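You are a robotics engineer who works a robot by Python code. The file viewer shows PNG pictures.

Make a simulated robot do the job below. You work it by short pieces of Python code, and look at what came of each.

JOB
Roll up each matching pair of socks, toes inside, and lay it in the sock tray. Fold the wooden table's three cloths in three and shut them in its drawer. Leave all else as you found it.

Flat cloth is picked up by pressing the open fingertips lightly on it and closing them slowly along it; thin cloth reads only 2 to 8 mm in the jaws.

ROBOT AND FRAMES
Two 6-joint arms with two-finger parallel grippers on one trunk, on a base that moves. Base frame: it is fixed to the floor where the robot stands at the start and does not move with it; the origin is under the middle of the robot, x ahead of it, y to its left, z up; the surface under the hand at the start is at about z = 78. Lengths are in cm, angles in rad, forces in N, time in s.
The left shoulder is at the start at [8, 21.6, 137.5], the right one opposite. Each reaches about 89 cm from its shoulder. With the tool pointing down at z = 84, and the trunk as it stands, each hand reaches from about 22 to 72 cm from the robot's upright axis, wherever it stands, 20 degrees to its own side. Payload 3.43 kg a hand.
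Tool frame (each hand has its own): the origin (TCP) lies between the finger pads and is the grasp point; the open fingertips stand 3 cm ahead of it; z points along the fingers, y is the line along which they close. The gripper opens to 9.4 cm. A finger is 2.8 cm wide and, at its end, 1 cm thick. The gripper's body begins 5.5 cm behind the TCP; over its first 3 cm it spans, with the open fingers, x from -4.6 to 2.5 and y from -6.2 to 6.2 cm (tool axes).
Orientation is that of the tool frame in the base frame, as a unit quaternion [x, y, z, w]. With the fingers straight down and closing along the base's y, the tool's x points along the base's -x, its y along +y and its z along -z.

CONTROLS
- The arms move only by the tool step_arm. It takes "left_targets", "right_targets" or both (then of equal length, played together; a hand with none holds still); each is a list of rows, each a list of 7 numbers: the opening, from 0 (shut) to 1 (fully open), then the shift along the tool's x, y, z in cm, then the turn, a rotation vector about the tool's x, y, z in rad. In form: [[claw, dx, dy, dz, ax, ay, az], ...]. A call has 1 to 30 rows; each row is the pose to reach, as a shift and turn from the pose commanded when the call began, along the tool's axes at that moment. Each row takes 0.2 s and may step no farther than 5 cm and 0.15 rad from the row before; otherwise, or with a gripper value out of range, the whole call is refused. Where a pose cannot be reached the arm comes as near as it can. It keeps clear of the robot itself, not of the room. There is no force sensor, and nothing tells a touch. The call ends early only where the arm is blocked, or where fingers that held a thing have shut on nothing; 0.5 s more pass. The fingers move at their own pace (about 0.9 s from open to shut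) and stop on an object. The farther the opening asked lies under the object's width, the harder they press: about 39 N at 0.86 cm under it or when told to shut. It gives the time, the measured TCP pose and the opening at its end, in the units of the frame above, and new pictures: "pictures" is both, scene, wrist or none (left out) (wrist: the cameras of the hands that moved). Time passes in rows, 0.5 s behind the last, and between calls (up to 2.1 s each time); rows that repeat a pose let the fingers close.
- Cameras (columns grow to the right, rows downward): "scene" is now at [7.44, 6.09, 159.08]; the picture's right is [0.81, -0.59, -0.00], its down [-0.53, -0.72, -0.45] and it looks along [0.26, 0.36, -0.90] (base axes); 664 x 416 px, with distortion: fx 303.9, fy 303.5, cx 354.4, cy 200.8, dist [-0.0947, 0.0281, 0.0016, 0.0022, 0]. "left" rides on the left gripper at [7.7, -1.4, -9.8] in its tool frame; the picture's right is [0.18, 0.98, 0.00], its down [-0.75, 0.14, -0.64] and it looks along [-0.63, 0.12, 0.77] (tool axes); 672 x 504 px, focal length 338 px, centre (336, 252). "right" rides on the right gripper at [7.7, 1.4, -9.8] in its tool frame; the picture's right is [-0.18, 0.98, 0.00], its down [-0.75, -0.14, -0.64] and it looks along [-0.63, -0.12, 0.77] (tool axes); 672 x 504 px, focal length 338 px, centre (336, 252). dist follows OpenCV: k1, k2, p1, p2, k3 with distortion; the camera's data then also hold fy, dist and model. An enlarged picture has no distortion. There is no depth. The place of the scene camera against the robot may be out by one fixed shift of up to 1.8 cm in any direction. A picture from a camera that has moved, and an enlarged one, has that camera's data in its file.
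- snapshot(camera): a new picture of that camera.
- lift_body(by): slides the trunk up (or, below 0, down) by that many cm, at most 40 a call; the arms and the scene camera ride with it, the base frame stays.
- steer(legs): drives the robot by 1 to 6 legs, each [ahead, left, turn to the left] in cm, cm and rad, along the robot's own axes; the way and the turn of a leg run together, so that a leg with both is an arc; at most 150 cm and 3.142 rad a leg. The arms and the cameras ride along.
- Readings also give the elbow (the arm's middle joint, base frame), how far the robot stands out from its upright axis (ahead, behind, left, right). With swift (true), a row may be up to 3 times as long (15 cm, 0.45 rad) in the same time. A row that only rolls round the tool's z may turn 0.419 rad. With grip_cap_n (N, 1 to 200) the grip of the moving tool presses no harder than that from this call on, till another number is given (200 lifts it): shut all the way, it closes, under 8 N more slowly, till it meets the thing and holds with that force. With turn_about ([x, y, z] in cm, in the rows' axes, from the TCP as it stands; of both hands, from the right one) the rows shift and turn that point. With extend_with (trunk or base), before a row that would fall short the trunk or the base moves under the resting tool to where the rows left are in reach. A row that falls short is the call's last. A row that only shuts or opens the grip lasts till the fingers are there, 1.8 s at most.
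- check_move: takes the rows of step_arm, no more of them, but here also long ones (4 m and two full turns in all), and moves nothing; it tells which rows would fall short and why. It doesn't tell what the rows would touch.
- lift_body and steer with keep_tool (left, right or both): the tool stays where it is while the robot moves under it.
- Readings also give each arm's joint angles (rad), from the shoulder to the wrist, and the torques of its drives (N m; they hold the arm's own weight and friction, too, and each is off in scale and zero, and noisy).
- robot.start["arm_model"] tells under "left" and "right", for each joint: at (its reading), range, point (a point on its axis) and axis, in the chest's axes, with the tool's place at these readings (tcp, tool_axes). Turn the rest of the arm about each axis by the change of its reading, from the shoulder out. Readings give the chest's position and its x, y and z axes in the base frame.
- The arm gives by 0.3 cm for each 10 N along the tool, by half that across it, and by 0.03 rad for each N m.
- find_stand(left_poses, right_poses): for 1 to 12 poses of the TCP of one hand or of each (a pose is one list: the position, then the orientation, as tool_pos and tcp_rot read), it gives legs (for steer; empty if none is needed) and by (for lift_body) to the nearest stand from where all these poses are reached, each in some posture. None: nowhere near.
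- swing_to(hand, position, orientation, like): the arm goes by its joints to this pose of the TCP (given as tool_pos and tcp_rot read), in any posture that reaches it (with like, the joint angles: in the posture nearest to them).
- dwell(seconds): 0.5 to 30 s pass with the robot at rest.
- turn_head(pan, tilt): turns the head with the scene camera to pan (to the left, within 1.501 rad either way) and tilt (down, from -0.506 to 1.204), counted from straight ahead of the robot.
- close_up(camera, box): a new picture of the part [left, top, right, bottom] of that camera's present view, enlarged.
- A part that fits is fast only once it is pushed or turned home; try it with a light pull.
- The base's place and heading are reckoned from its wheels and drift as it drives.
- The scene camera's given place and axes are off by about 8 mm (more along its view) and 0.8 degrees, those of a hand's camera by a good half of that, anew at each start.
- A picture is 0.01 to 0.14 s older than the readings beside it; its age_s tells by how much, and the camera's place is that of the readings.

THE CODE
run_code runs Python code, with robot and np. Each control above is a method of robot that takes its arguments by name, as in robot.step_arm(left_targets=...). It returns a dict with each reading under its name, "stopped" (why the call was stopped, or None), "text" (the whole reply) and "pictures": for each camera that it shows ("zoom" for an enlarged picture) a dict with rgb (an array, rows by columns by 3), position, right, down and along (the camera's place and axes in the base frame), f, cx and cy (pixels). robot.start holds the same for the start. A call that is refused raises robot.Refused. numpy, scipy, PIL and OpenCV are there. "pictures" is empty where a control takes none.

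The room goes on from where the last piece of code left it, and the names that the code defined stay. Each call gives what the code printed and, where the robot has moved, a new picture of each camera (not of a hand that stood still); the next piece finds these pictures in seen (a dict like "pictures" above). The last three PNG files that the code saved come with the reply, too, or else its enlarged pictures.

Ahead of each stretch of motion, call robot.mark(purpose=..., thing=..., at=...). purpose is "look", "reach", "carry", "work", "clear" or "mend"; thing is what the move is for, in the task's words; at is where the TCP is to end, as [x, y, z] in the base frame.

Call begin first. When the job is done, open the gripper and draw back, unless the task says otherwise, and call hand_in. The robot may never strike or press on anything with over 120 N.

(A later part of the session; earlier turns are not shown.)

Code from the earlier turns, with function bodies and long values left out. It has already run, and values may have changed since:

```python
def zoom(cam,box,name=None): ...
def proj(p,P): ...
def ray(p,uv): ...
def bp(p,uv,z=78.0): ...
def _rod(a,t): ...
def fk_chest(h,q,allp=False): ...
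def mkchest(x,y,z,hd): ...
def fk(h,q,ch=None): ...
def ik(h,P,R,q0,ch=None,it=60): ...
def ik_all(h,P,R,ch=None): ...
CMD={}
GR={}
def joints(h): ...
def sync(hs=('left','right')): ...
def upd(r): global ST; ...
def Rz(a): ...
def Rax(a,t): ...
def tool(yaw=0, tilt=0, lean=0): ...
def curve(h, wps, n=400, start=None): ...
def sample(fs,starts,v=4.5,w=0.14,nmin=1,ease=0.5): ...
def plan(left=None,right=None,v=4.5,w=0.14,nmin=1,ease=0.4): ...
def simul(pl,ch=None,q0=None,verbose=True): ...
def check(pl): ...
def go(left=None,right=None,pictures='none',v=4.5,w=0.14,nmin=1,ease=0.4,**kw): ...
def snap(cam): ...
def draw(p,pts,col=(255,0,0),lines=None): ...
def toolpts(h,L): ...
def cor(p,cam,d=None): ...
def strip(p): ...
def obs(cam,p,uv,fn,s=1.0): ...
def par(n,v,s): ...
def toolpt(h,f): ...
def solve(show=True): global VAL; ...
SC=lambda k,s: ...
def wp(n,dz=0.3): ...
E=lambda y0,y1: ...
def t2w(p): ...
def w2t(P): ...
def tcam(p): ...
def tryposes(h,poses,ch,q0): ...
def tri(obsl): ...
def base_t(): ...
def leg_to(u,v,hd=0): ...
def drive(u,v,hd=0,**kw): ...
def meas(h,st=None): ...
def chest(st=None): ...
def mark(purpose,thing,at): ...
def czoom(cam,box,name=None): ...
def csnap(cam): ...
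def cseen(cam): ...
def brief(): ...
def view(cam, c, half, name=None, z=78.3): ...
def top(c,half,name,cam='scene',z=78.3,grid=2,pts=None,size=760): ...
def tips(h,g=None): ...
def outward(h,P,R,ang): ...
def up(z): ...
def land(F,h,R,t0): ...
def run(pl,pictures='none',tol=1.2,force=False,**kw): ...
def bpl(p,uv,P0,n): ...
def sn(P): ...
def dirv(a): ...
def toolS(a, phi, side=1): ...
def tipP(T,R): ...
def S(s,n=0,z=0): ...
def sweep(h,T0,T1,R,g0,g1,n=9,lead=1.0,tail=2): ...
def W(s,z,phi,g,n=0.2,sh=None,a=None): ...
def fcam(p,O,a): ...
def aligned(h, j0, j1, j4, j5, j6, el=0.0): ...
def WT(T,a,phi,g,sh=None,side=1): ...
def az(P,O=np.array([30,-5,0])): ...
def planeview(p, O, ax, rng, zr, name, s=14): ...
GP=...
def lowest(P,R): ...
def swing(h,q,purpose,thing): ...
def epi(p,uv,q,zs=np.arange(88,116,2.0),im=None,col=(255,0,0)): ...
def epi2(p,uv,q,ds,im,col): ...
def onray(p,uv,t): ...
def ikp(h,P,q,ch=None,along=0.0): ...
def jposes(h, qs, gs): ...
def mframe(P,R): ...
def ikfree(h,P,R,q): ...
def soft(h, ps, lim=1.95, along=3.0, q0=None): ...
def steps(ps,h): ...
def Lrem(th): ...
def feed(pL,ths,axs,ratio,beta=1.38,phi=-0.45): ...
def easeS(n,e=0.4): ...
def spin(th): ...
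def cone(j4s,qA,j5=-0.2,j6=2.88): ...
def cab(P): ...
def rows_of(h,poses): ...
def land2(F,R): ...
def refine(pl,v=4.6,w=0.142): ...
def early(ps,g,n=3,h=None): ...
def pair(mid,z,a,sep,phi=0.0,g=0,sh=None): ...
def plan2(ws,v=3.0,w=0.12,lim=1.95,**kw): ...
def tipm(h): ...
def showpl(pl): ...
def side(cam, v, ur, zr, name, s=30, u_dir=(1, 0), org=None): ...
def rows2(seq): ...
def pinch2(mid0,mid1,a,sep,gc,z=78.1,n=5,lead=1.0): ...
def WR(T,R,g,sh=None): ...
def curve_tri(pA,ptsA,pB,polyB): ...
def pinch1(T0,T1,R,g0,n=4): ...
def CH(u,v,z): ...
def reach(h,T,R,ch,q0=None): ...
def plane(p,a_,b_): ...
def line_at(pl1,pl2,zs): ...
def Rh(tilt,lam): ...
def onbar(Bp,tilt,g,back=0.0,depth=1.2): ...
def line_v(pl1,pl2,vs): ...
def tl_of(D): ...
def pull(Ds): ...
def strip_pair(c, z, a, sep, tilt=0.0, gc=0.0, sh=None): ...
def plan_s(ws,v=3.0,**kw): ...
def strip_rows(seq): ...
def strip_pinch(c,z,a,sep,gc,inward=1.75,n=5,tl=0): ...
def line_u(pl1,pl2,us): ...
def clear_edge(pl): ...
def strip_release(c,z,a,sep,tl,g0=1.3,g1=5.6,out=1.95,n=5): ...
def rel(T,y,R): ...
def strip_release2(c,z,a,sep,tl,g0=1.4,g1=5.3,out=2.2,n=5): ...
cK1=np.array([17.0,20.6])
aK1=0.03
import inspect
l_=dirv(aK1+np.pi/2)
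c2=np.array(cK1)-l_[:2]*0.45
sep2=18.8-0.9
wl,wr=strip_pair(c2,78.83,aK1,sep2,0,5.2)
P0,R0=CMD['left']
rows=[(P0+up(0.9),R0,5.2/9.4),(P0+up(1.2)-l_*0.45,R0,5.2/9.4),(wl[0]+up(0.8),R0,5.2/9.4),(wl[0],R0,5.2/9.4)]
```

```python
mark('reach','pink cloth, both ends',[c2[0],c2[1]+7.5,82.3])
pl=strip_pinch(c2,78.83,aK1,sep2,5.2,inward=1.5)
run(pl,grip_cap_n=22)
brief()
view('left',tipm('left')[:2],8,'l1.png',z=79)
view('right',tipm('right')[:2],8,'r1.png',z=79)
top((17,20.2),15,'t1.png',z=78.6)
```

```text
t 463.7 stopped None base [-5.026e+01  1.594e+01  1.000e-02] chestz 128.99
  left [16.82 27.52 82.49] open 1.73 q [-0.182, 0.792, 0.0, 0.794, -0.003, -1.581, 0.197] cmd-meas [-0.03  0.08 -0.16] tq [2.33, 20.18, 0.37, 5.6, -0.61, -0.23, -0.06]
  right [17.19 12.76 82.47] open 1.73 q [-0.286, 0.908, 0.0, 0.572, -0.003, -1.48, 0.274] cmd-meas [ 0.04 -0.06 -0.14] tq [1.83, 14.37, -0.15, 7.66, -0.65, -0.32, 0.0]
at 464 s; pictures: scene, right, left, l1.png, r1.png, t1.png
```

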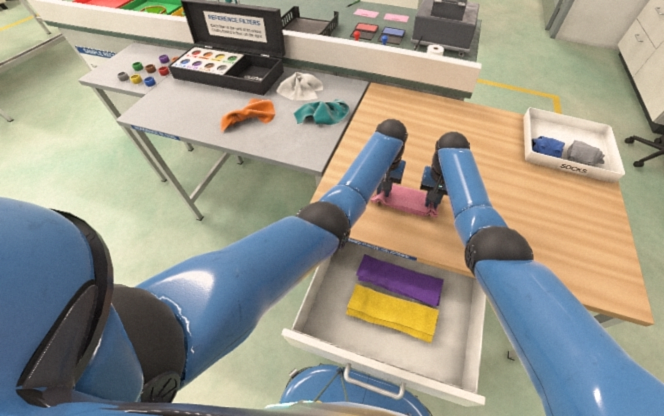

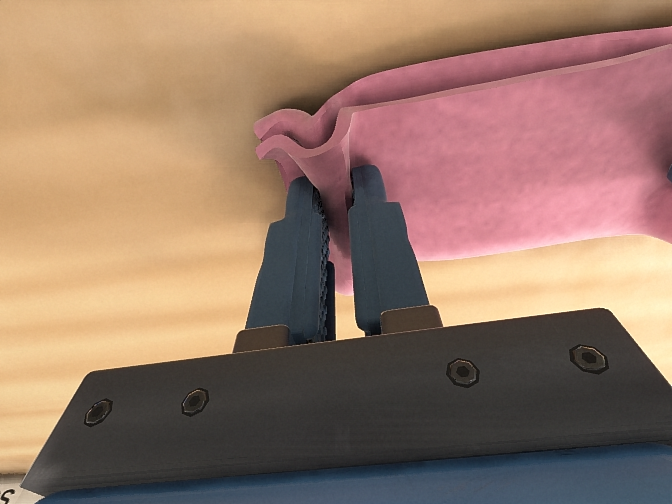

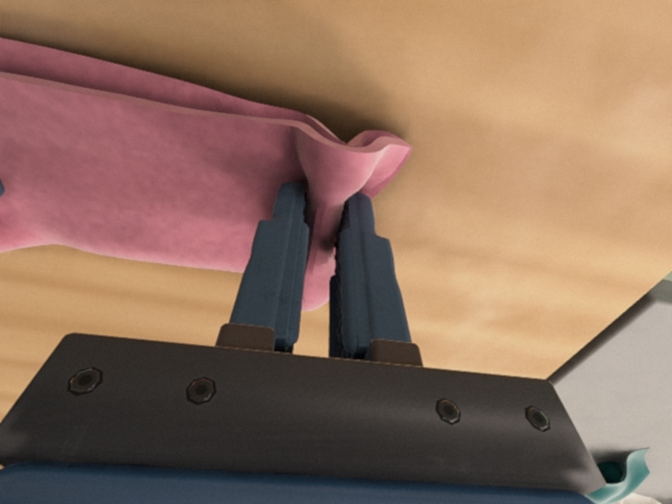

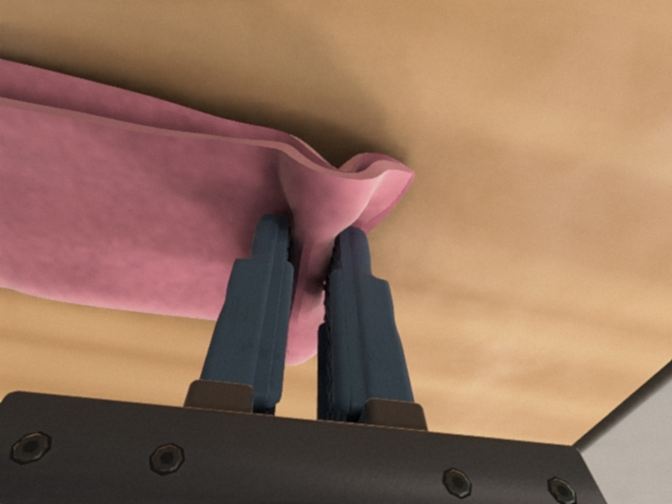

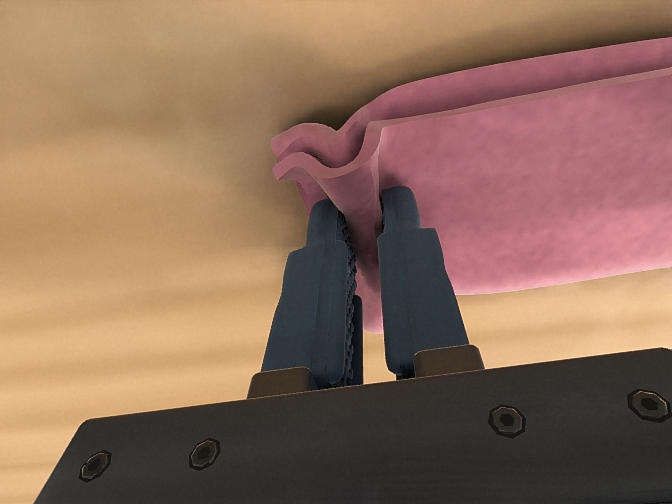

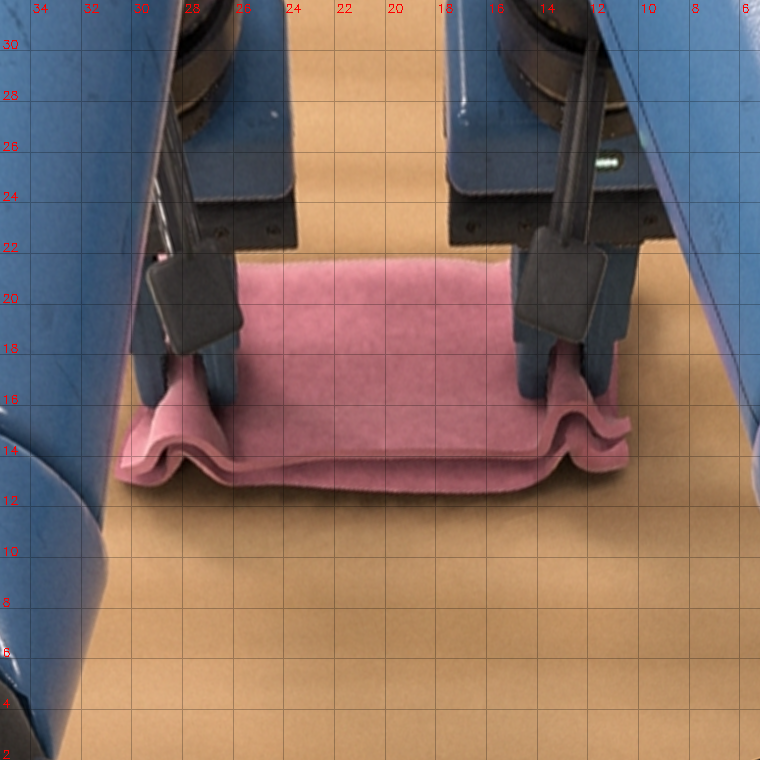

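```python
sepK=sep2-3.0
cT=np.array([-22.5,16.0])
def wp(c,z,a,tl): return strip_pair(c,z,a,sepK,tl,0)
for tlK in (-0.15,-0.2,-0.25):
    ws=[wp((15.5,20.0),82.5,aK1,0),wp((9,19.2),84,0.02,0),wp((-4,17.6),83.5,0.01,-0.04),wp((-14,16.5),80,0,-0.10),wp((-20.5,16),73,0,tlK*0.9),wp(cT,66.5,0,tlK)]
    pl=plan2(ws,v=3.2)
    print(tlK,clear_edge(pl),len(pl['left']))
tlK=-0.2
ws=[wp((15.5,20.0),82.5,aK1,0),wp((9,19.2),84,0.02,0),wp((-4,17.6),83.5,0.01,-0.04),wp((-14,16.5),80,0,-0.10),wp((-20.5,16),73,0,tlK*0.9),wp(cT,66.5,0,tlK)]
pl=plan2(ws,v=3.2)
showpl(pl)
print(GP)
```

```text
-0.15 (np.float64(3.1), np.float64(3.4)) 20
-0.2 (np.float64(3.1), np.float64(3.4)) 20
-0.25 (np.float64(3.1), np.float64(3.4)) 20
left rows 20 ik err 0.00 max dq 0.17 end [-0.53 -0.19  0.    1.78  0.1  -1.76  0.53]
right rows 20 ik err 0.01 max dq 0.18 end [-0.51 -0.2   0.    1.79  0.1  -1.76  0.53]
0  l T[16.2 27.5 81.1] ax[0. 0.] g0.0 | r T[16.7 12.7 81.1] ax[0. 0.] g0.0 | sep 14.9
1  l T[15.3 27.4 82.5] ax[0. 0.] g0.0 | r T[15.7 12.6 82.5] ax[0. 0.] g0.0 | sep 14.9
2  l T[13.6 27.2 83.3] ax[0. 0.] g0.0 | r T[14.  12.4 83.3] ax[0. 0.] g0.0 | sep 14.9
3  l T[11.1 26.9 83.8] ax[0. 0.] g0.0 | r T[11.5 12.  83.8] ax[0. 0.] g0.0 | sep 14.9
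4  l T[ 8.5 26.6 84. ] ax[-0. -0.] g0.0 | r T[ 8.8 11.7 84. ] ax[-0. -0.] g0.0 | sep 14.9
5  l T[ 5.8 26.3 84. ] ax[ 0.05 -0.01] g0.0 | r T[ 6.1 11.4 84. ] ax[0.01 0.01] g0.0 | sep 14.9
6  l T[ 2.9 25.9 83.9] ax[ 0.1  -0.03] g0.0 | r T[ 3.2 11.  83.9] ax[0.07 0.03] g0.0 | sep 14.9
7  l T[ 0.  25.5 83.8] ax[ 0.13 -0.04] g0.0 | r T[ 0.3 10.7 83.8] ax[0.11 0.05] g0.0 | sep 14.9
8  l T[-2.9 25.2 83.6] ax[ 0.15 -0.06] g0.0 | r T[-2.7 10.3 83.6] ax[0.14 0.07] g0.0 | sep 14.9
9  l T[-5.8 24.8 83.3] ax[ 0.15 -0.07] g0.0 | r T[-5.6 10.  83.3] ax[0.14 0.08] g0.0 | sep 14.9
10  l T[-8.8 24.5 82.4] ax[ 0.13 -0.08] g0.0 | r T[-8.6  9.6 82.5] ax[0.13 0.09] g0.0 | sep 14.9
11  l T[-11.7  24.2  81.2] ax[ 0.1  -0.08] g0.0 | r T[-11.5   9.3  81.3] ax[0.09 0.08] g0.0 | sep 14.9
12  l T[-14.1  23.9  79.9] ax[ 0.05 -0.07] g0.0 | r T[-14.   9.  80.] ax[0.05 0.08] g0.0 | sep 14.9
13  l T[-16.4  23.7  78.2] ax[-0.   -0.06] g0.0 | r T[-16.3   8.8  78.3] ax[-0.    0.06] g0.0 | sep 14.9
14  l T[-18.4  23.6  76.2] ax[-0.07 -0.04] g0.0 | r T[-18.3   8.7  76.3] ax[-0.07  0.04] g0.0 | sep 14.9
15  l T[-19.9  23.5  74.1] ax[-0.14 -0.01] g0.0 | r T[-19.9   8.6  74.1] ax[-0.14  0.02] g0.0 | sep 14.9
16  l T[-20.9  23.5  72. ] ax[-0.18  0.  ] g0.0 | r T[-20.9   8.5  72.1] ax[-0.18  0.  ] g0.0 | sep 14.9
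17  l T[-21.7  23.5  70.1] ax[-0.19  0.  ] g0.0 | r T[-21.7   8.5  70.1] ax[-0.19  0.  ] g0.0 | sep 14.9
18  l T[-22.2  23.5  68.2] ax[-0.19  0.  ] g0.0 | r T[-22.2   8.5  68.2] ax[-0.19  0.  ] g0.0 | sep 14.9
19  l T[-22.5  23.5  66.5] ax[-0.2  0. ] g0.0 | r T[-22.5   8.5  66.5] ax[-0.2  0. ] g0.0 | sep 14.9
every row is in reach
every row is in reach
[[-1.40000000e+00 -5.80000000e+00  3.00000000e+00]
 [-1.40000000e+00 -5.80000000e+00 -5.00000000e+00]
 [-1.40000000e+00  5.80000000e+00  3.00000000e+00]
 [-1.40000000e+00  5.80000000e+00 -5.00000000e+00]
 [ 1.40000000e+00 -5.80000000e+00  3.00000000e+00]
 [ 1.40000000e+00 -5.80000000e+00 -5.00000000e+00]
 [ 1.40000000e+00  5.80000000e+00  3.00000000e+00]
 [ 1.40000000e+00  5.80000000e+00 -5.00000000e+00]
 [-4.60000000e+00 -6.20000000e+00 -5.50000000e+00]
 [-4.60000000e+00 -6.20000000e+00 -8.50000000e+00]
 [-4.60000000e+00  6.20000000e+00 -5.50000000e+00]
 [-4.60000000e+00  6.20000000e+00 -8.50000000e+00]
 [ 2.50000000e+00 -6.20000000e+00 -5.50000000e+00]
 [ 2.50000000e+00 -6.20000000e+00 -8.50000000e+00]
 [ 2.50000000e+00  6.20000000e+00 -5.50000000e+00]
 [ 2.50000000e+00  6.20000000e+00 -8.50000000e+00]
 [ 6.30000000e+00 -3.80000000e+00 -8.00000000e+00]
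 [ 6.30000000e+00 -3.80000000e+00 -1.35000000e+01]
 [ 6.30000000e+00  3.80000000e+00 -8.00000000e+00]
 [ 6.30000000e+00  3.80000000e+00 -1.35000000e+01]
 [ 1.06000000e+01 -3.80000000e+00 -8.00000000e+00]
 [ 1.06000000e+01 -3.80000000e+00 -1.35000000e+01]
 [ 1.06000000e+01  3.80000000e+00 -8.00000000e+00]
 [ 1.06000000e+01  3.80000000e+00 -1.35000000e+01]
 [ 5.50000000e+00  0.00000000e+00 -1.20000000e+01]
 [ 5.50000000e+00  0.00000000e+00 -2.05000000e+01]
 [ 5.50000000e+00  0.00000000e+00 -2.50000000e+01]
 [ 3.88908730e+00  3.88908730e+00 -1.20000000e+01]
 [ 3.88908730e+00  3.88908730e+00 -2.05000000e+01]
 [ 3.88908730e+00  3.88908730e+00 -2.50000000e+01]
 [ 3.36777870e-16  5.50000000e+00 -1.20000000e+01]
 [ 3.36777870e-16  5.50000000e+00 -2.05000000e+01]
 [ 3.36777870e-16  5.50000000e+00 -2.50000000e+01]
 [-3.88908730e+00  3.88908730e+00 -1.20000000e+01]
 [-3.88908730e+00  3.88908730e+00 -2.05000000e+01]
 [-3.88908730e+00  3.88908730e+00 -2.50000000e+01]
 [-5.50000000e+00  6.73555740e-16 -1.20000000e+01]
 [-5.50000000e+00  6.73555740e-16 -2.05000000e+01]
 [-5.50000000e+00  6.73555740e-16 -2.50000000e+01]
 [-3.88908730e+00 -3.88908730e+00 -1.20000000e+01]
 [-3.88908730e+00 -3.88908730e+00 -2.05000000e+01]
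 [-3.88908730e+00 -3.88908730e+00 -2.50000000e+01]
 [-1.01033361e-15 -5.50000000e+00 -1.20000000e+01]
 [-1.01033361e-15 -5.50000000e+00 -2.05000000e+01]
 [-1.01033361e-15 -5.50000000e+00 -2.50000000e+01]
 [ 3.88908730e+00 -3.88908730e+00 -1.20000000e+01]
 [ 3.88908730e+00 -3.88908730e+00 -2.05000000e+01]
 [ 3.88908730e+00 -3.88908730e+00 -2.50000000e+01]]
at 464 s; pictures: scene
```

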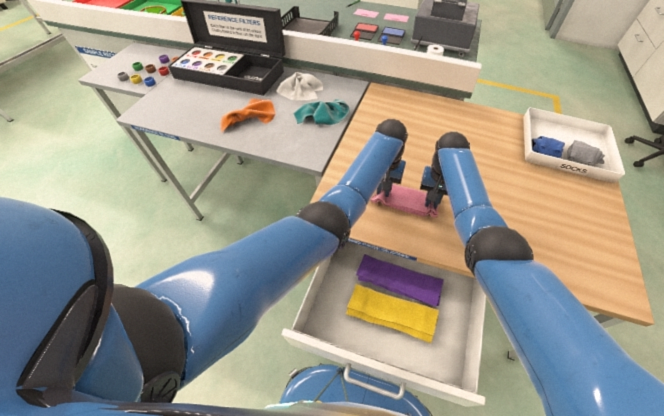

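```python
mark('carry','folded pink cloth, into the drawer',pl['left'][-1][0])
run(pl)
brief()
top((-15,16),17,'t1.png',z=64.3)
view('left',(-22.5,20),10,'l1.png',z=64.5)
view('right',(-22.5,12),10,'r1.png',z=64.5)
```

```text
t 468.6 stopped None base [-5.026e+01  1.594e+01  1.000e-02] chestz 128.99
  left [-21.8   23.31  69.36] open 1.37 q [-0.532, -0.188, 0.0, 1.775, 0.105, -1.752, 0.534] cmd-meas [-0.1   0.14  0.08] tq [0.96, 2.92, 0.39, 5.78, -1.0, -0.79, -0.02]
  right [-21.92   8.75  69.5 ] open 1.22 q [-0.513, -0.208, 0.0, 1.796, 0.106, -1.752, 0.536] cmd-meas [ 0.01 -0.2  -0.06] tq [1.35, 0.97, -0.24, 8.54, -1.44, -0.9, 0.07]
at 469 s; pictures: scene, right, left, t1.png, l1.png, r1.png
```

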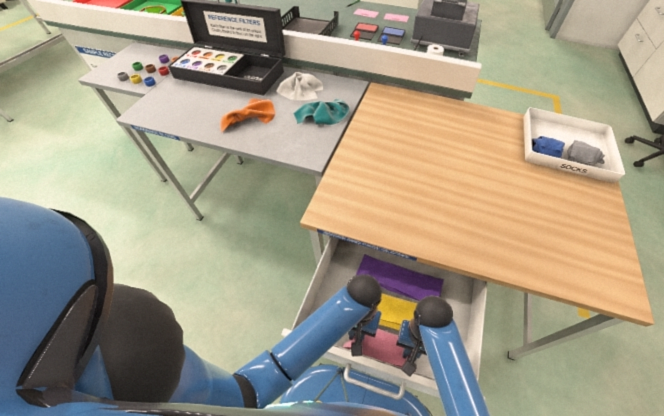

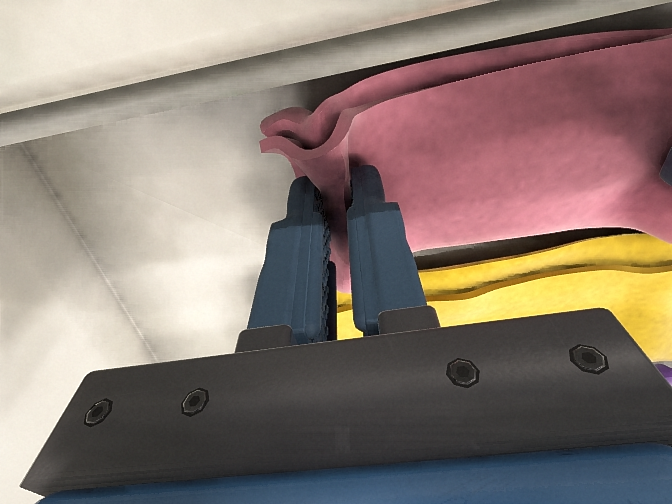

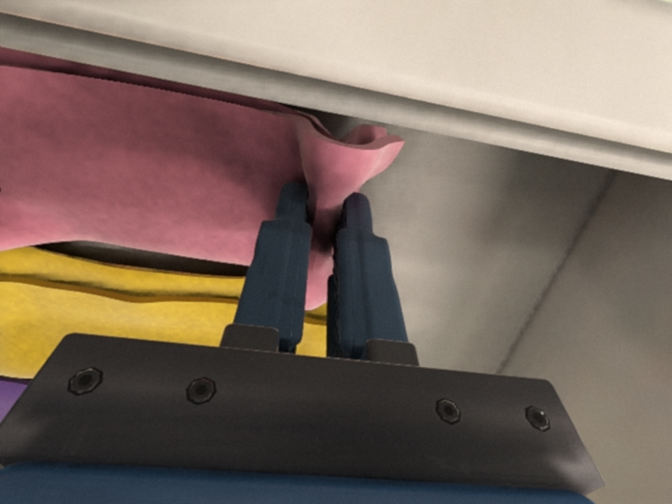

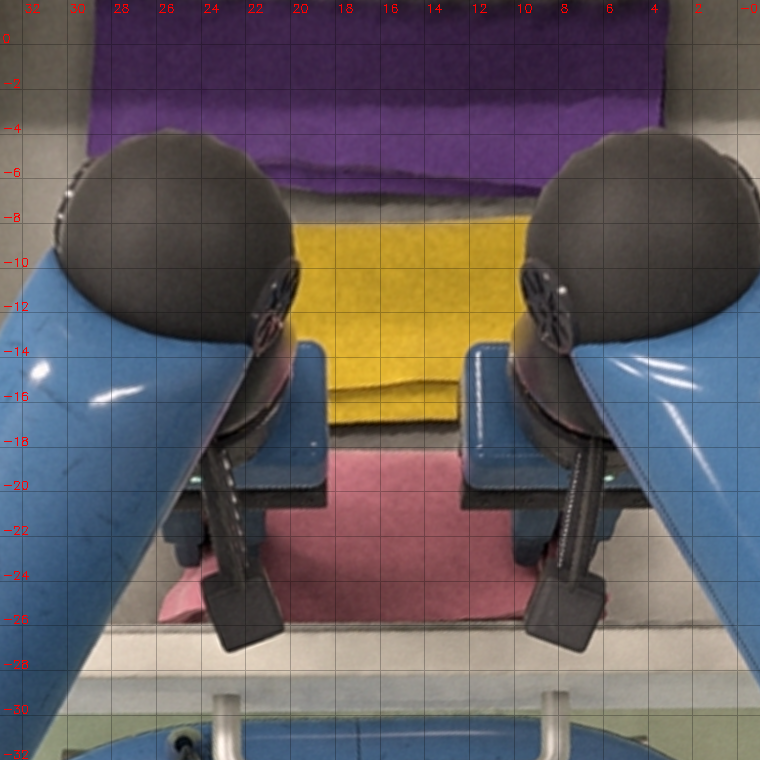

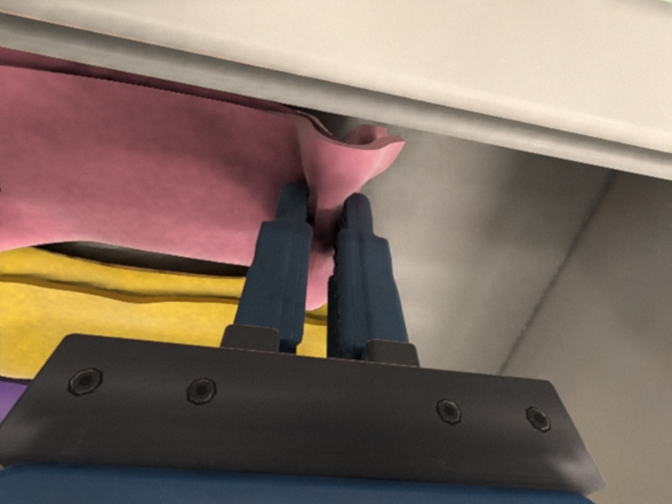

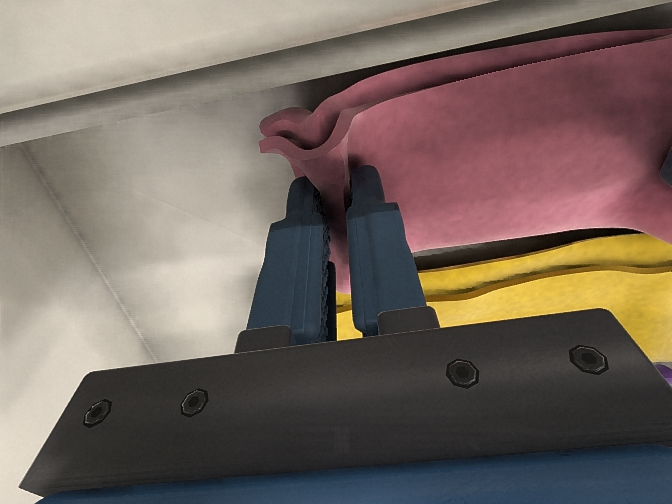

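```python
cT2=np.array([-22.3,16.0]); zR=63.9+1.4*np.sin(0.2)
pre=strip_rows([(cT2,65.7,0,sepK,tlK,0)])
rel=strip_release2(cT2,zR,0,sepK,tlK)
pl={h:pre[h]+rel[h] for h in pre}
print(clear_edge(pl)); showpl(pl)
mark('carry','folded pink cloth, lay it in the drawer',pl['left'][-1][0])
run(pl)
brief()
view('left',(-22.5,22),10,'l1.png',z=64.5)
view('right',(-22.5,10),10,'r1.png',z=64.5)
top((-15,16),17,'t1.png',z=64.3)
```

```text
(np.float64(13.6), np.float64(1.8))
left rows 9 ik err 0.01 max dq 0.03 end [-0.46 -0.2   0.    1.71  0.09 -1.69  0.45]
right rows 9 ik err 0.01 max dq 0.04 end [-0.44 -0.22  0.    1.73  0.09 -1.69  0.45]
0  l T[-22.3  23.5  65.7] ax[-0.2  0. ] g0.0 | r T[-22.3   8.5  65.7] ax[-0.2  0. ] g0.0 | sep 14.9
1  l T[-22.3  23.4  64.9] ax[-0.2  0. ] g0.0 | r T[-22.3   8.6  64.9] ax[-0.2  0. ] g0.0 | sep 14.8
2  l T[-22.3  23.4  64.2] ax[-0.2  0. ] g0.0 | r T[-22.3   8.6  64.2] ax[-0.2  0. ] g0.0 | sep 14.7
3  l T[-22.3  23.7  64.2] ax[-0.2  0. ] g2.2 | r T[-22.3   8.3  64.2] ax[-0.2  0. ] g2.2 | sep 15.4
4  l T[-22.3  24.1  64.2] ax[-0.2  0. ] g3.0 | r T[-22.3   7.9  64.2] ax[-0.2  0. ] g3.0 | sep 16.3
5  l T[-22.3  24.6  64.2] ax[-0.2  0. ] g3.7 | r T[-22.3   7.4  64.2] ax[-0.2  0. ] g3.7 | sep 17.1
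6  l T[-22.3  25.   64.2] ax[-0.2  0. ] g4.5 | r T[-22.3   7.   64.2] ax[-0.2  0. ] g4.5 | sep 17.9
7  l T[-22.3  25.4  64.2] ax[-0.2  0. ] g5.3 | r T[-22.3   6.6  64.2] ax[-0.2  0. ] g5.3 | sep 18.8
8  l T[-22.3  25.6  64.2] ax[-0.2  0. ] g5.3 | r T[-22.3   6.4  64.2] ax[-0.2  0. ] g5.3 | sep 19.1
every row is in reach
every row is in reach
t 471.0 stopped None base [-5.027e+01  1.594e+01  1.000e-02] chestz 128.99
  left [-21.62  25.64  67.1 ] open 5.26 q [-0.461, -0.201, 0.0, 1.714, 0.086, -1.693, 0.449] cmd-meas [-0.08 -0.09  0.02] tq [-0.26, 5.02, 0.38, 5.52, -0.09, -0.2, 0.02]
  right [-21.74   6.6   67.21] open 5.26 q [-0.449, -0.218, 0.0, 1.733, 0.084, -1.691, 0.468] cmd-meas [ 0.03 -0.15 -0.09] tq [-0.16, 2.31, -0.05, 8.14, 0.1, -0.38, 0.08]
at 471 s; pictures: scene, right, left, l1.png, r1.png, t1.png
```

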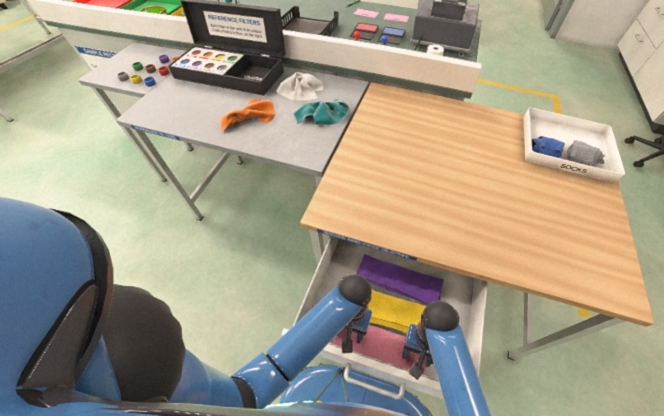

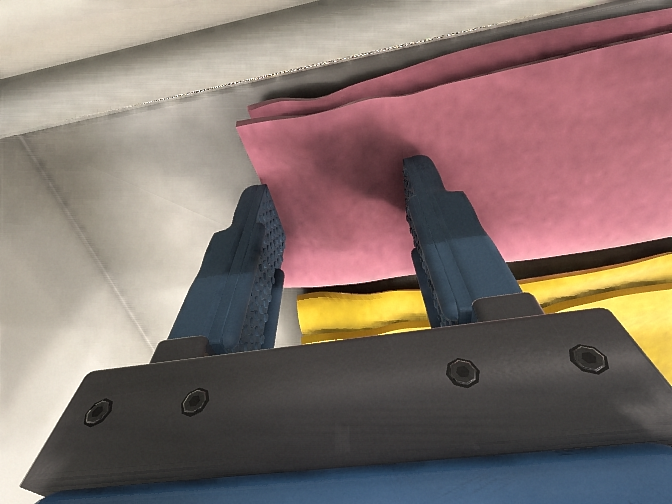

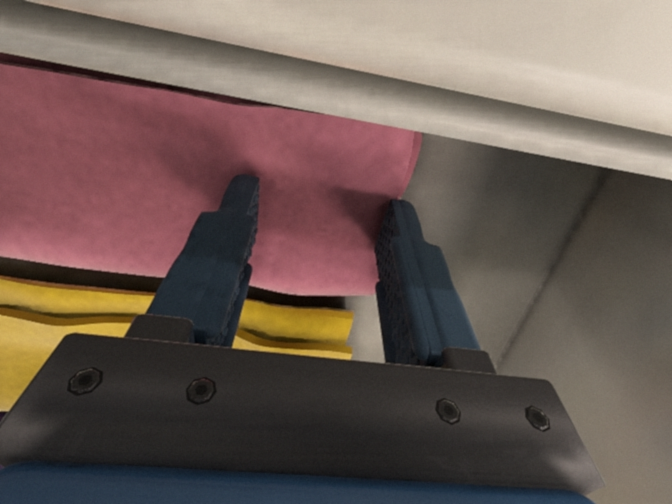

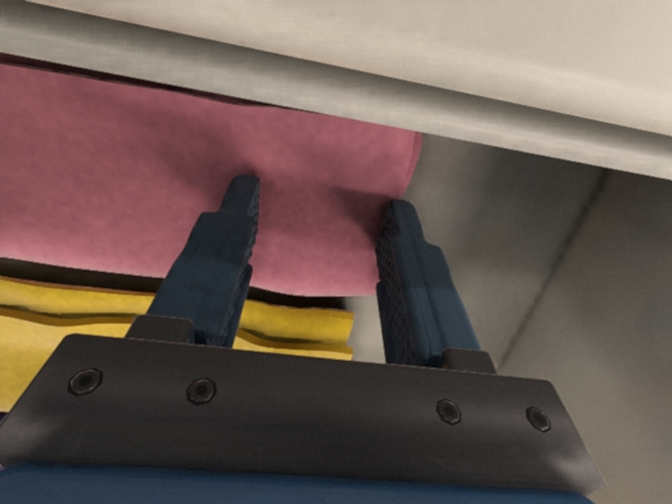

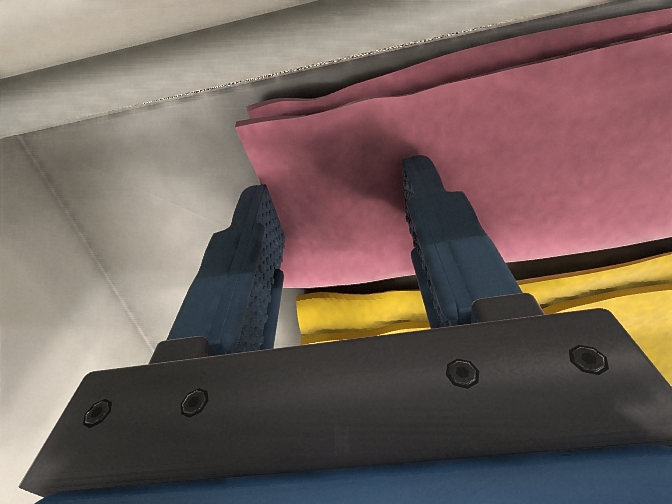

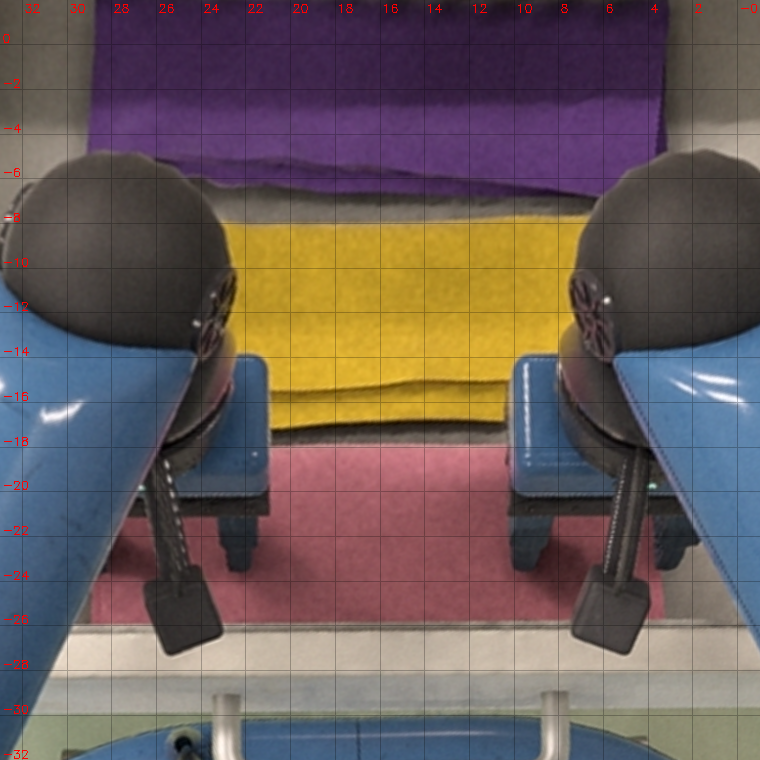

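```python
g5=5.3/9.4
vP=34.0; zP=69.0
def pushw(uc,th,g=g5,v=vP,z=zP):
    # leading corner of the fingertips at (uc,v,z)
    R=tool(0,th); T=np.array([uc,v,z])+1.4*R[:,0]
    return WR(T,R,g)
print(tool(0,0.3))
L=[WR((-22.2,25.7,68),tool(0,-0.18),g5),WR((-22.0,27.5,75),tool(0,-0.05),g5),WR((-25,31,79),tool(0,0.1),g5),WR((-31,33.5,78.5),tool(0,0.2),g5),WR((-33.3,34,74.5),tool(0,0.25),g5),pushw(-31.0,0.25)]
Rr=[WR((-22.2,6.3,68),tool(0,-0.18),g5),WR((-21.6,5.5,75),tool(0,-0.05),g5),WR((-20.5,2.5,80),tool(0,0.1),g5),WR((-19,-3,83.5),tool(0,0.2),g5),WR((-18.3,-7,85),tool(0,0.27),g5),WR((-18,-10,85.5),tool(0,0.3),g5)]
plA=plan2(list(zip(L,Rr)),v=3.5)
print(clear_edge({'left':plA['left']}),clear_edge({'right':plA['right']}))
showpl(plA)
for P,R,g in plA['left']:
    W=P+GP@R.T
    b=np.array(base_t())[:2]
    rel=W[:,:2]-b
    print(np.round([np.hypot(*rel.T).min(), rel[:,0].min(), rel[:,1].min(), W[16:24,2].min()],1),clear_edge({'left':[(P,R,g)]}))
print(ST['text'] if isinstance(ST,dict) and 'text' in ST else ST.keys())
```

```text
[[-0.95533649  0.          0.29552021]
 [ 0.          1.          0.        ]
 [-0.29552021  0.         -0.95533649]]
(np.float64(14.0), np.float64(1.1)) (np.float64(14.0), np.float64(3.2))
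left rows 14 ik err 0.01 max dq 0.18 end [-0.69 -0.83  0.    2.19 -0.17 -1.16  0.73]
right rows 14 ik err 0.00 max dq 0.11 end [ 0.27 -0.41  0.    2.54  0.08 -1.84 -0.23]
0  l T[-22.2  25.6  65.9] ax[-0.19  0.  ] g5.3 | r T[-22.3   6.4  65.7] ax[-0.19  0.  ] g5.3 | sep 19.2
1  l T[-22.2  25.7  67.9] ax[-0.18  0.  ] g5.3 | r T[-22.2   6.3  67.5] ax[-0.18  0.  ] g5.3 | sep 19.4
2  l T[-22.1  26.   70.3] ax[-0.14  0.  ] g5.3 | r T[-22.1   6.2  69.6] ax[-0.15  0.  ] g5.3 | sep 19.8
3  l T[-22.   26.7  73. ] ax[-0.09  0.  ] g5.3 | r T[-21.9   6.   71.9] ax[-0.11  0.  ] g5.3 | sep 20.8
4  l T[-22.   27.7  75.3] ax[-0.04  0.  ] g5.3 | r T[-21.7   5.6  74.3] ax[-0.06  0.  ] g5.3 | sep 22.1
5  l T[-23.1  29.3  77.7] ax[0.03 0.  ] g5.3 | r T[-21.3   4.9  76.7] ax[-0.  0.] g5.3 | sep 24.5
6  l T[-25.  31.  79.] ax[0.1 0. ] g5.3 | r T[-20.8   3.4  79. ] ax[0.06 0.  ] g5.3 | sep 27.9
7  l T[-27.6  32.3  78.9] ax[0.14 0.  ] g5.3 | r T[-20.3   1.7  80.8] ax[0.12 0.  ] g5.3 | sep 31.6
8  l T[-30.4  33.3  78.6] ax[0.19 0.  ] g5.3 | r T[-19.6  -0.5  82.2] ax[0.16 0.  ] g5.3 | sep 35.6
9  l T[-32.3  33.8  77.4] ax[0.22 0.  ] g5.3 | r T[-19.1  -2.7  83.3] ax[0.19 0.  ] g5.3 | sep 39.2
10  l T[-33.3  34.   74.7] ax[0.25 0.  ] g5.3 | r T[-18.7  -4.8  84.3] ax[0.23 0.  ] g5.3 | sep 42.5
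11  l T[-33.3  34.   72.5] ax[0.25 0.  ] g5.3 | r T[-18.3  -6.7  84.9] ax[0.26 0.  ] g5.3 | sep 45.1
12  l T[-33.   34.   70.4] ax[0.25 0.  ] g5.3 | r T[-18.1  -8.5  85.3] ax[0.28 0.  ] g5.3 | sep 47.4
13  l T[-32.4  34.   68.7] ax[0.25 0.  ] g5.3 | r T[-18.  -10.   85.5] ax[0.3 0. ] g5.3 | sep 49.3
every row is in reach
every row is in reach
[20.6 19.7  3.4 77.9] (np.float64(14.0), np.float64(3.4))
[20.5 19.6  3.6 79.9] (np.float64(14.5), np.float64(3.7))
[20.2 19.2  3.9 82.1] (np.float64(15.3), np.float64(3.8))
[20.  18.7  4.6 84.5] (np.float64(16.6), np.float64(3.9))
[19.8 18.1  5.5 86.6] (np.float64(18.0), np.float64(4.0))
[18.7 16.1  7.2 88.4] (np.float64(20.5), np.float64(4.2))
[17.2 13.1  8.9 88.9] (np.float64(23.5), np.float64(4.4))
[15.9  9.8 10.2 88.3] (np.float64(26.3), np.float64(4.1))
[15.   6.4 11.2 87.5] (np.float64(29.0), np.float64(4.0))
[14.6  4.1 11.6 85.8] (np.float64(30.9), np.float64(3.2))
[14.5  2.6 11.9 82.8] (np.float64(31.5), np.float64(2.1))
[14.5  2.7 11.9 80.5] (np.float64(31.1), np.float64(2.0))
[14.6  3.  11.9 78.5] (np.float64(30.7), np.float64(1.7))
[14.7  3.6 11.9 76.7] (np.float64(30.0), np.float64(1.1))
t: 471.0
left_tool_pos: [3.67, 41.44, 67.1]
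left_tcp_rot: [-0.11, 0.989, -0.01, -0.1]
left_opening: 5.26
left_joint angles: [-0.461, -0.201, 0.0, 1.714, 0.086, -1.693, 0.449]
left_joint torques: [-0.26, 5.02, 0.38, 5.52, -0.09, -0.2, 0.02]
left_elbow: [-23.0, 49.3, 92.8]
right_tool_pos: [7.77, 22.85, 67.21]
right_tcp_rot: [-0.109, 0.989, -0.012, -0.097]
right_opening: 5.26
right_joint angles: [-0.449, -0.218, 0.0, 1.733, 0.084, -1.691, 0.468]
right_joint torques: [-0.16, 2.31, -0.05, 8.14, 0.1, -0.38, 0.08]
right_elbow: [-12.8, 3.9, 92.8]
left joints allow a turn about the tool's z of: [3.316, -2.443]
right joints allow a turn about the tool's z of: [2.443, -3.316]
trunk travel left (down, up): [-62.2, 21.8]
robot x, y, heading: [-22.12, 25.64, 0.236]
stands out: [39.0, 41.0, 38.0, 37.0]
chest position: [-22.28, 25.68, 128.99]
chest axes: [[0.9725, 0.233, 0.0], [-0.233, 0.9725, 0.0], [0.0, 0.0, 1.0]]
head pan, tilt: [0.3, 0.951]
at 471 s; pictures: scene
```

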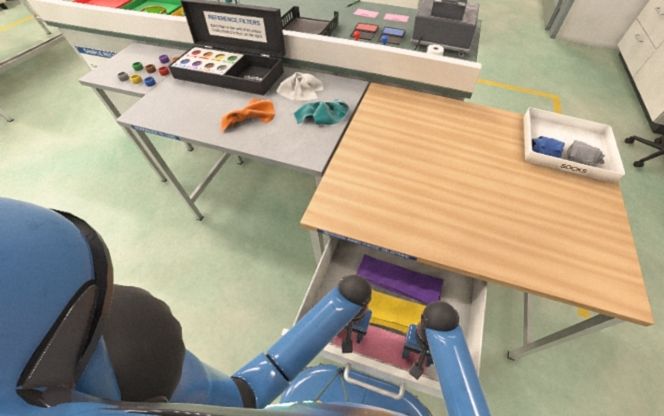

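```python
czoom('scene',[220,290,500,416],'z1.png')
vP=36.0
g2=1.5/9.4
def pushw(uc,th,g=0.0,v=None,z=None):
    R=tool(0,th); T=np.array([uc,vP if v is None else v,zP if z is None else z])+1.4*R[:,0]
    return WR(T,R,g)
L=[WR((-22.2,25.7,68),tool(0,-0.18),g5),WR((-21.8,28,75),tool(0,-0.05),g5*0.8),WR((-23,33.5,78.7),tool(0,0.06),g5*0.45),WR((-30,36,78.3),tool(0,0.16),0),WR((-33.2,36,74.5),tool(0,0.2),0),pushw(-31.0,0.2)]
plA=plan2(list(zip(L,Rr)),v=3.5)
showpl(plA)
for P,R,g in plA['left']:
    W=P+GP[8:]@R.T
    b=np.array(base_t())[:2]
    rel=W[:,:2]-b
    print(np.round([np.hypot(*rel.T).min(), rel[:,0].min(), rel[:,1].min(), W[8:16,2].min()],1),clear_edge({'left':[(P,R,g)]}))
```

```text
left rows 15 ik err 0.00 max dq 0.14 end [-0.3  -0.84  0.    2.2  -0.06 -1.17  0.31]
right rows 15 ik err 0.00 max dq 0.10 end [ 0.27 -0.41  0.    2.54  0.08 -1.84 -0.23]
0  l T[-22.3  25.6  65.8] ax[-0.19  0.  ] g5.3 | r T[-22.3   6.4  65.6] ax[-0.19  0.  ] g5.3 | sep 19.2
1  l T[-22.2  25.7  67.8] ax[-0.18  0.  ] g5.3 | r T[-22.2   6.3  67.2] ax[-0.18  0.  ] g5.3 | sep 19.4
2  l T[-22.1  26.   70.1] ax[-0.14  0.  ] g5.0 | r T[-22.1   6.2  69.1] ax[-0.16  0.  ] g5.3 | sep 19.8
3  l T[-21.9  26.8  72.6] ax[-0.1  0. ] g4.6 | r T[-22.    6.1  71.3] ax[-0.12  0.  ] g5.3 | sep 20.8
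4  l T[-21.8  28.   74.9] ax[-0.05  0.  ] g4.3 | r T[-21.8   5.8  73.5] ax[-0.08  0.  ] g5.3 | sep 22.2
5  l T[-22.   30.1  77. ] ax[-0.01  0.  ] g3.5 | r T[-21.5   5.3  75.7] ax[-0.03  0.  ] g5.3 | sep 24.8
6  l T[-22.6  32.8  78.5] ax[0.04 0.  ] g2.7 | r T[-21.1   4.2  77.9] ax[0.03 0.  ] g5.3 | sep 28.6
7  l T[-24.   34.3  78.7] ax[0.08 0.  ] g1.8 | r T[-20.5   2.6  79.9] ax[0.09 0.  ] g5.3 | sep 31.9
8  l T[-27.   35.5  78.6] ax[0.12 0.  ] g0.9 | r T[-20.    0.9  81.4] ax[0.13 0.  ] g5.3 | sep 35.4
9  l T[-29.8  36.   78.3] ax[0.16 0.  ] g0.1 | r T[-19.4  -1.2  82.6] ax[0.17 0.  ] g5.3 | sep 38.9
10  l T[-32.   36.   76.9] ax[0.18 0.  ] g0.0 | r T[-19.   -3.2  83.6] ax[0.2 0. ] g5.3 | sep 41.9
11  l T[-33.2  36.   74.6] ax[0.2 0. ] g0.0 | r T[-18.6  -5.2  84.4] ax[0.24 0.  ] g5.3 | sep 44.8
12  l T[-33.2  36.   72.5] ax[0.2 0. ] g0.0 | r T[-18.3  -7.   85. ] ax[0.27 0.  ] g5.3 | sep 47.2
13  l T[-32.9  36.   70.5] ax[0.2 0. ] g0.0 | r T[-18.1  -8.6  85.3] ax[0.28 0.  ] g5.3 | sep 49.3
14  l T[-32.4  36.   68.7] ax[0.2 0. ] g0.0 | r T[-18.  -10.   85.5] ax[0.3 0. ] g5.3 | sep 51.0
every row is in reach
every row is in reach
[20.5 19.7  3.4 77.8] (np.float64(14.0), np.float64(3.4))
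[20.5 19.6  3.5 79.8] (np.float64(14.5), np.float64(3.7))
[20.3 19.3  3.9 81.9] (np.float64(15.2), np.float64(3.8))
[20.1 18.9  4.7 84.2] (np.float64(16.3), np.float64(4.0))
[20.2 18.4  5.8 86.2] (np.float64(17.6), np.float64(4.1))
[20.5 17.8  7.9 88. ] (np.float64(18.9), np.float64(4.6))
[20.9 16.4 10.6 89.1] (np.float64(20.6), np.float64(5.1))
[20.4 14.3 12.2 88.8] (np.float64(22.3), np.float64(4.4))
[19.1 10.8 13.3 88.2] (np.float64(25.3), np.float64(3.8))
[17.9  7.4 13.9 87.5] (np.float64(28.2), np.float64(3.7))
[17.   4.9 13.9 85.9] (np.float64(30.1), np.float64(2.7))
[16.6  3.4 13.9 83.3] (np.float64(30.9), np.float64(1.9))
[16.6  3.4 13.9 81.2] (np.float64(30.6), np.float64(1.9))
[16.7  3.7 13.9 79.2] (np.float64(30.1), np.float64(1.6))
[16.8  4.2 13.9 77.4] (np.float64(29.4), np.float64(1.1))
at 471 s; pictures: scene, z1.png
```

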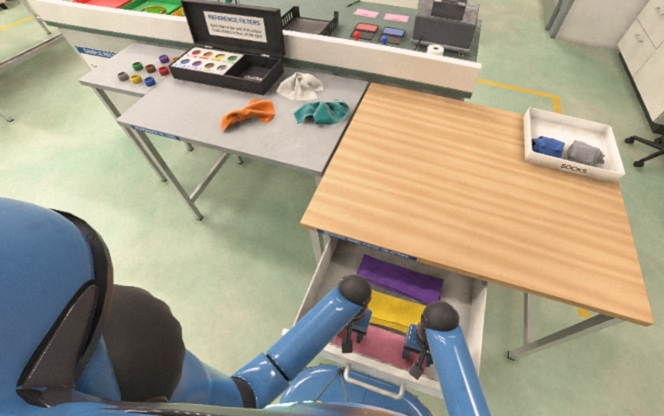

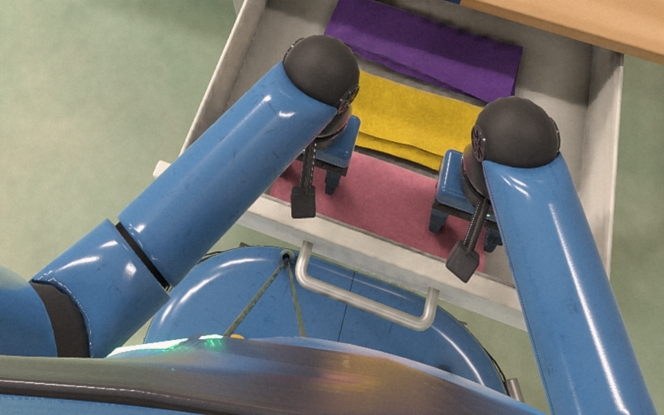

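```python
mark('reach','drawer front, to push it shut',plA['left'][-1][0])
run(plA)
brief()
top((-12,16),21,'t1.png',z=64.0)
view('left',(-29.7,36),10,'l1.png',z=69)
```

```text
t 474.5 stopped None base [-5.026e+01  1.594e+01  1.000e-02] chestz 128.99
  left [-32.94  36.02  71.56] open 0.0 q [-0.318, -0.836, 0.0, 2.194, -0.072, -1.169, 0.323] cmd-meas [-0.03 -0.02  0.1 ] tq [0.01, -5.75, 0.42, 6.66, -0.09, 0.17, -0.04]
  right [-18.98  -9.86  88.45] open 5.26 q [0.264, -0.417, 0.0, 2.546, 0.073, -1.833, -0.216] cmd-meas [ 0.1  -0.14 -0.08] tq [0.25, -0.25, -0.36, 8.48, 0.18, 0.09, 0.03]
at 474 s; pictures: scene, right, left, t1.png, l1.png
```

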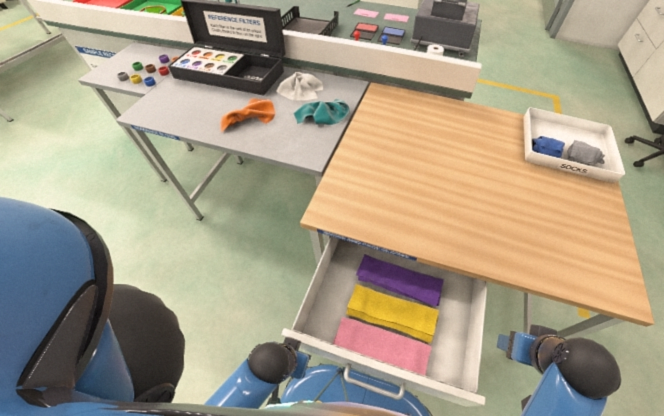

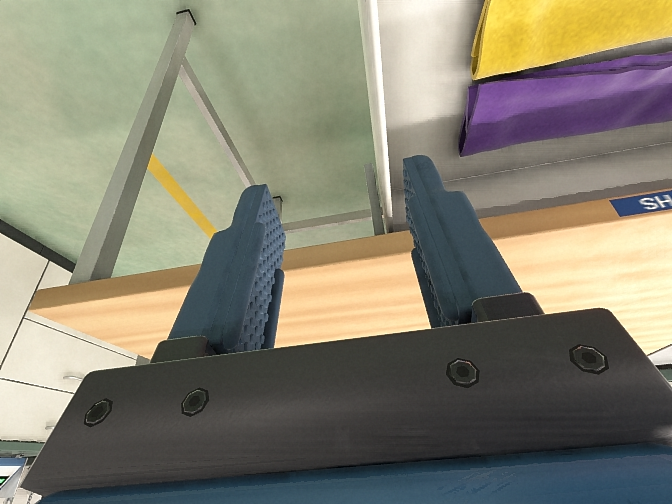

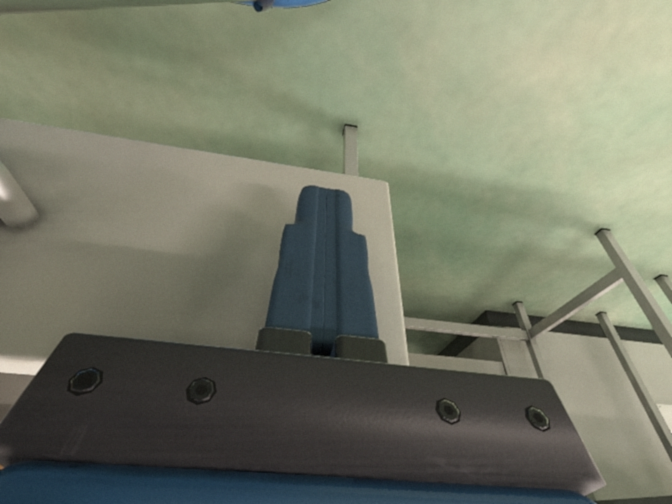

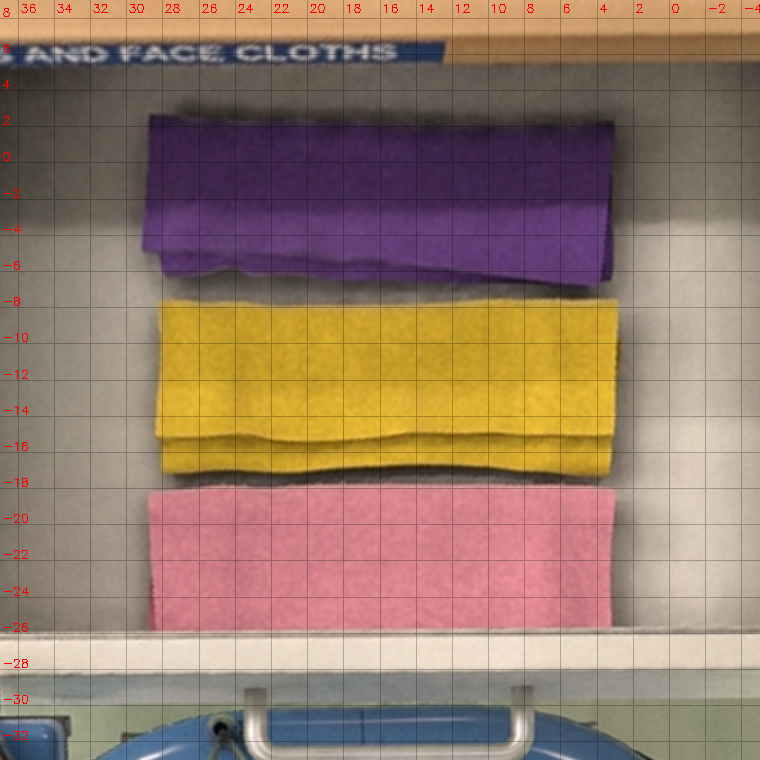

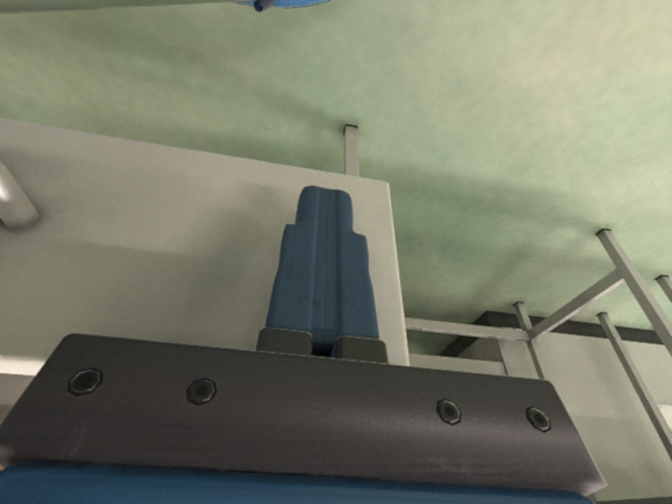

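```python
import copy
picL0=csnap('left'); picS0=csnap('scene')
us=np.linspace(-31,-1.0,7)[1:]
ths=0.2+(0.8-0.2)*np.array([0.08,0.25,0.48,0.72,0.92,1.0])
ws=[pushw(u,t) for u,t in zip(us,ths)]
plB=plan(left=ws,v=2.2,w=0.1)
plB={'left':soft('left',plB['left'])}
showpl(plB)
for P,R,g in plB['left']:
    print(np.round(P+3*R[:,2]-1.4*R[:,0],2),clear_edge({'left':[(P,R,g)]})[0])
print(clear_edge({'left':[pushw(0.5,0.8)]}))
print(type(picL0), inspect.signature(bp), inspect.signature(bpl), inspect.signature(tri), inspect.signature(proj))
```

```text
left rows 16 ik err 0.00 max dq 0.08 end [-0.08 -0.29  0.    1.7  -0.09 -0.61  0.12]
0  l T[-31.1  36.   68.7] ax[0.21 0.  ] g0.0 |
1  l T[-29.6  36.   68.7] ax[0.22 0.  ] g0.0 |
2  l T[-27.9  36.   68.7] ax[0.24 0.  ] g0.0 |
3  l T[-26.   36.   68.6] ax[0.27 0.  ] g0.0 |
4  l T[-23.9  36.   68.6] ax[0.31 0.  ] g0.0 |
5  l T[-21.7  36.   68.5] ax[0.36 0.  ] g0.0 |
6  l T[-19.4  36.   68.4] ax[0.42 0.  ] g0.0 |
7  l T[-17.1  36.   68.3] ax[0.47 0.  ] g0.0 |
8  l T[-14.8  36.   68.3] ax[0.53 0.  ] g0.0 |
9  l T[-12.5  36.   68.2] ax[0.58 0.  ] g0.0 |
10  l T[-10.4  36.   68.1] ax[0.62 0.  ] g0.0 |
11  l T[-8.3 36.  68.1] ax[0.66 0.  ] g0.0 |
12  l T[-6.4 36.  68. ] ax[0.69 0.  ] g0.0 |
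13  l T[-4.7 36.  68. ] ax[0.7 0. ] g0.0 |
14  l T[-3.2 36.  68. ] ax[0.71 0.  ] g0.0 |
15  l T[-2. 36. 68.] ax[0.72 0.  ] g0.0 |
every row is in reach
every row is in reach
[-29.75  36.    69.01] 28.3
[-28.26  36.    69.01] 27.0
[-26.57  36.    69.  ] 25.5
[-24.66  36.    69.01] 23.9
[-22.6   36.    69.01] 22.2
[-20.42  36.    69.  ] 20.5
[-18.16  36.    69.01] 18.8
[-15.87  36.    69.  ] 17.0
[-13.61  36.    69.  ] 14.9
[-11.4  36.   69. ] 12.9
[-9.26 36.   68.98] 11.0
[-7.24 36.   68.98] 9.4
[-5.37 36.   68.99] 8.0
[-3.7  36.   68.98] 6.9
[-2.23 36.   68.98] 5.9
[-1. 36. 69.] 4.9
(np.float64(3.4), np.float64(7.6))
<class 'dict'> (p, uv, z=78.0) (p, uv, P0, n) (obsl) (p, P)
at 474 s; pictures: scene
```

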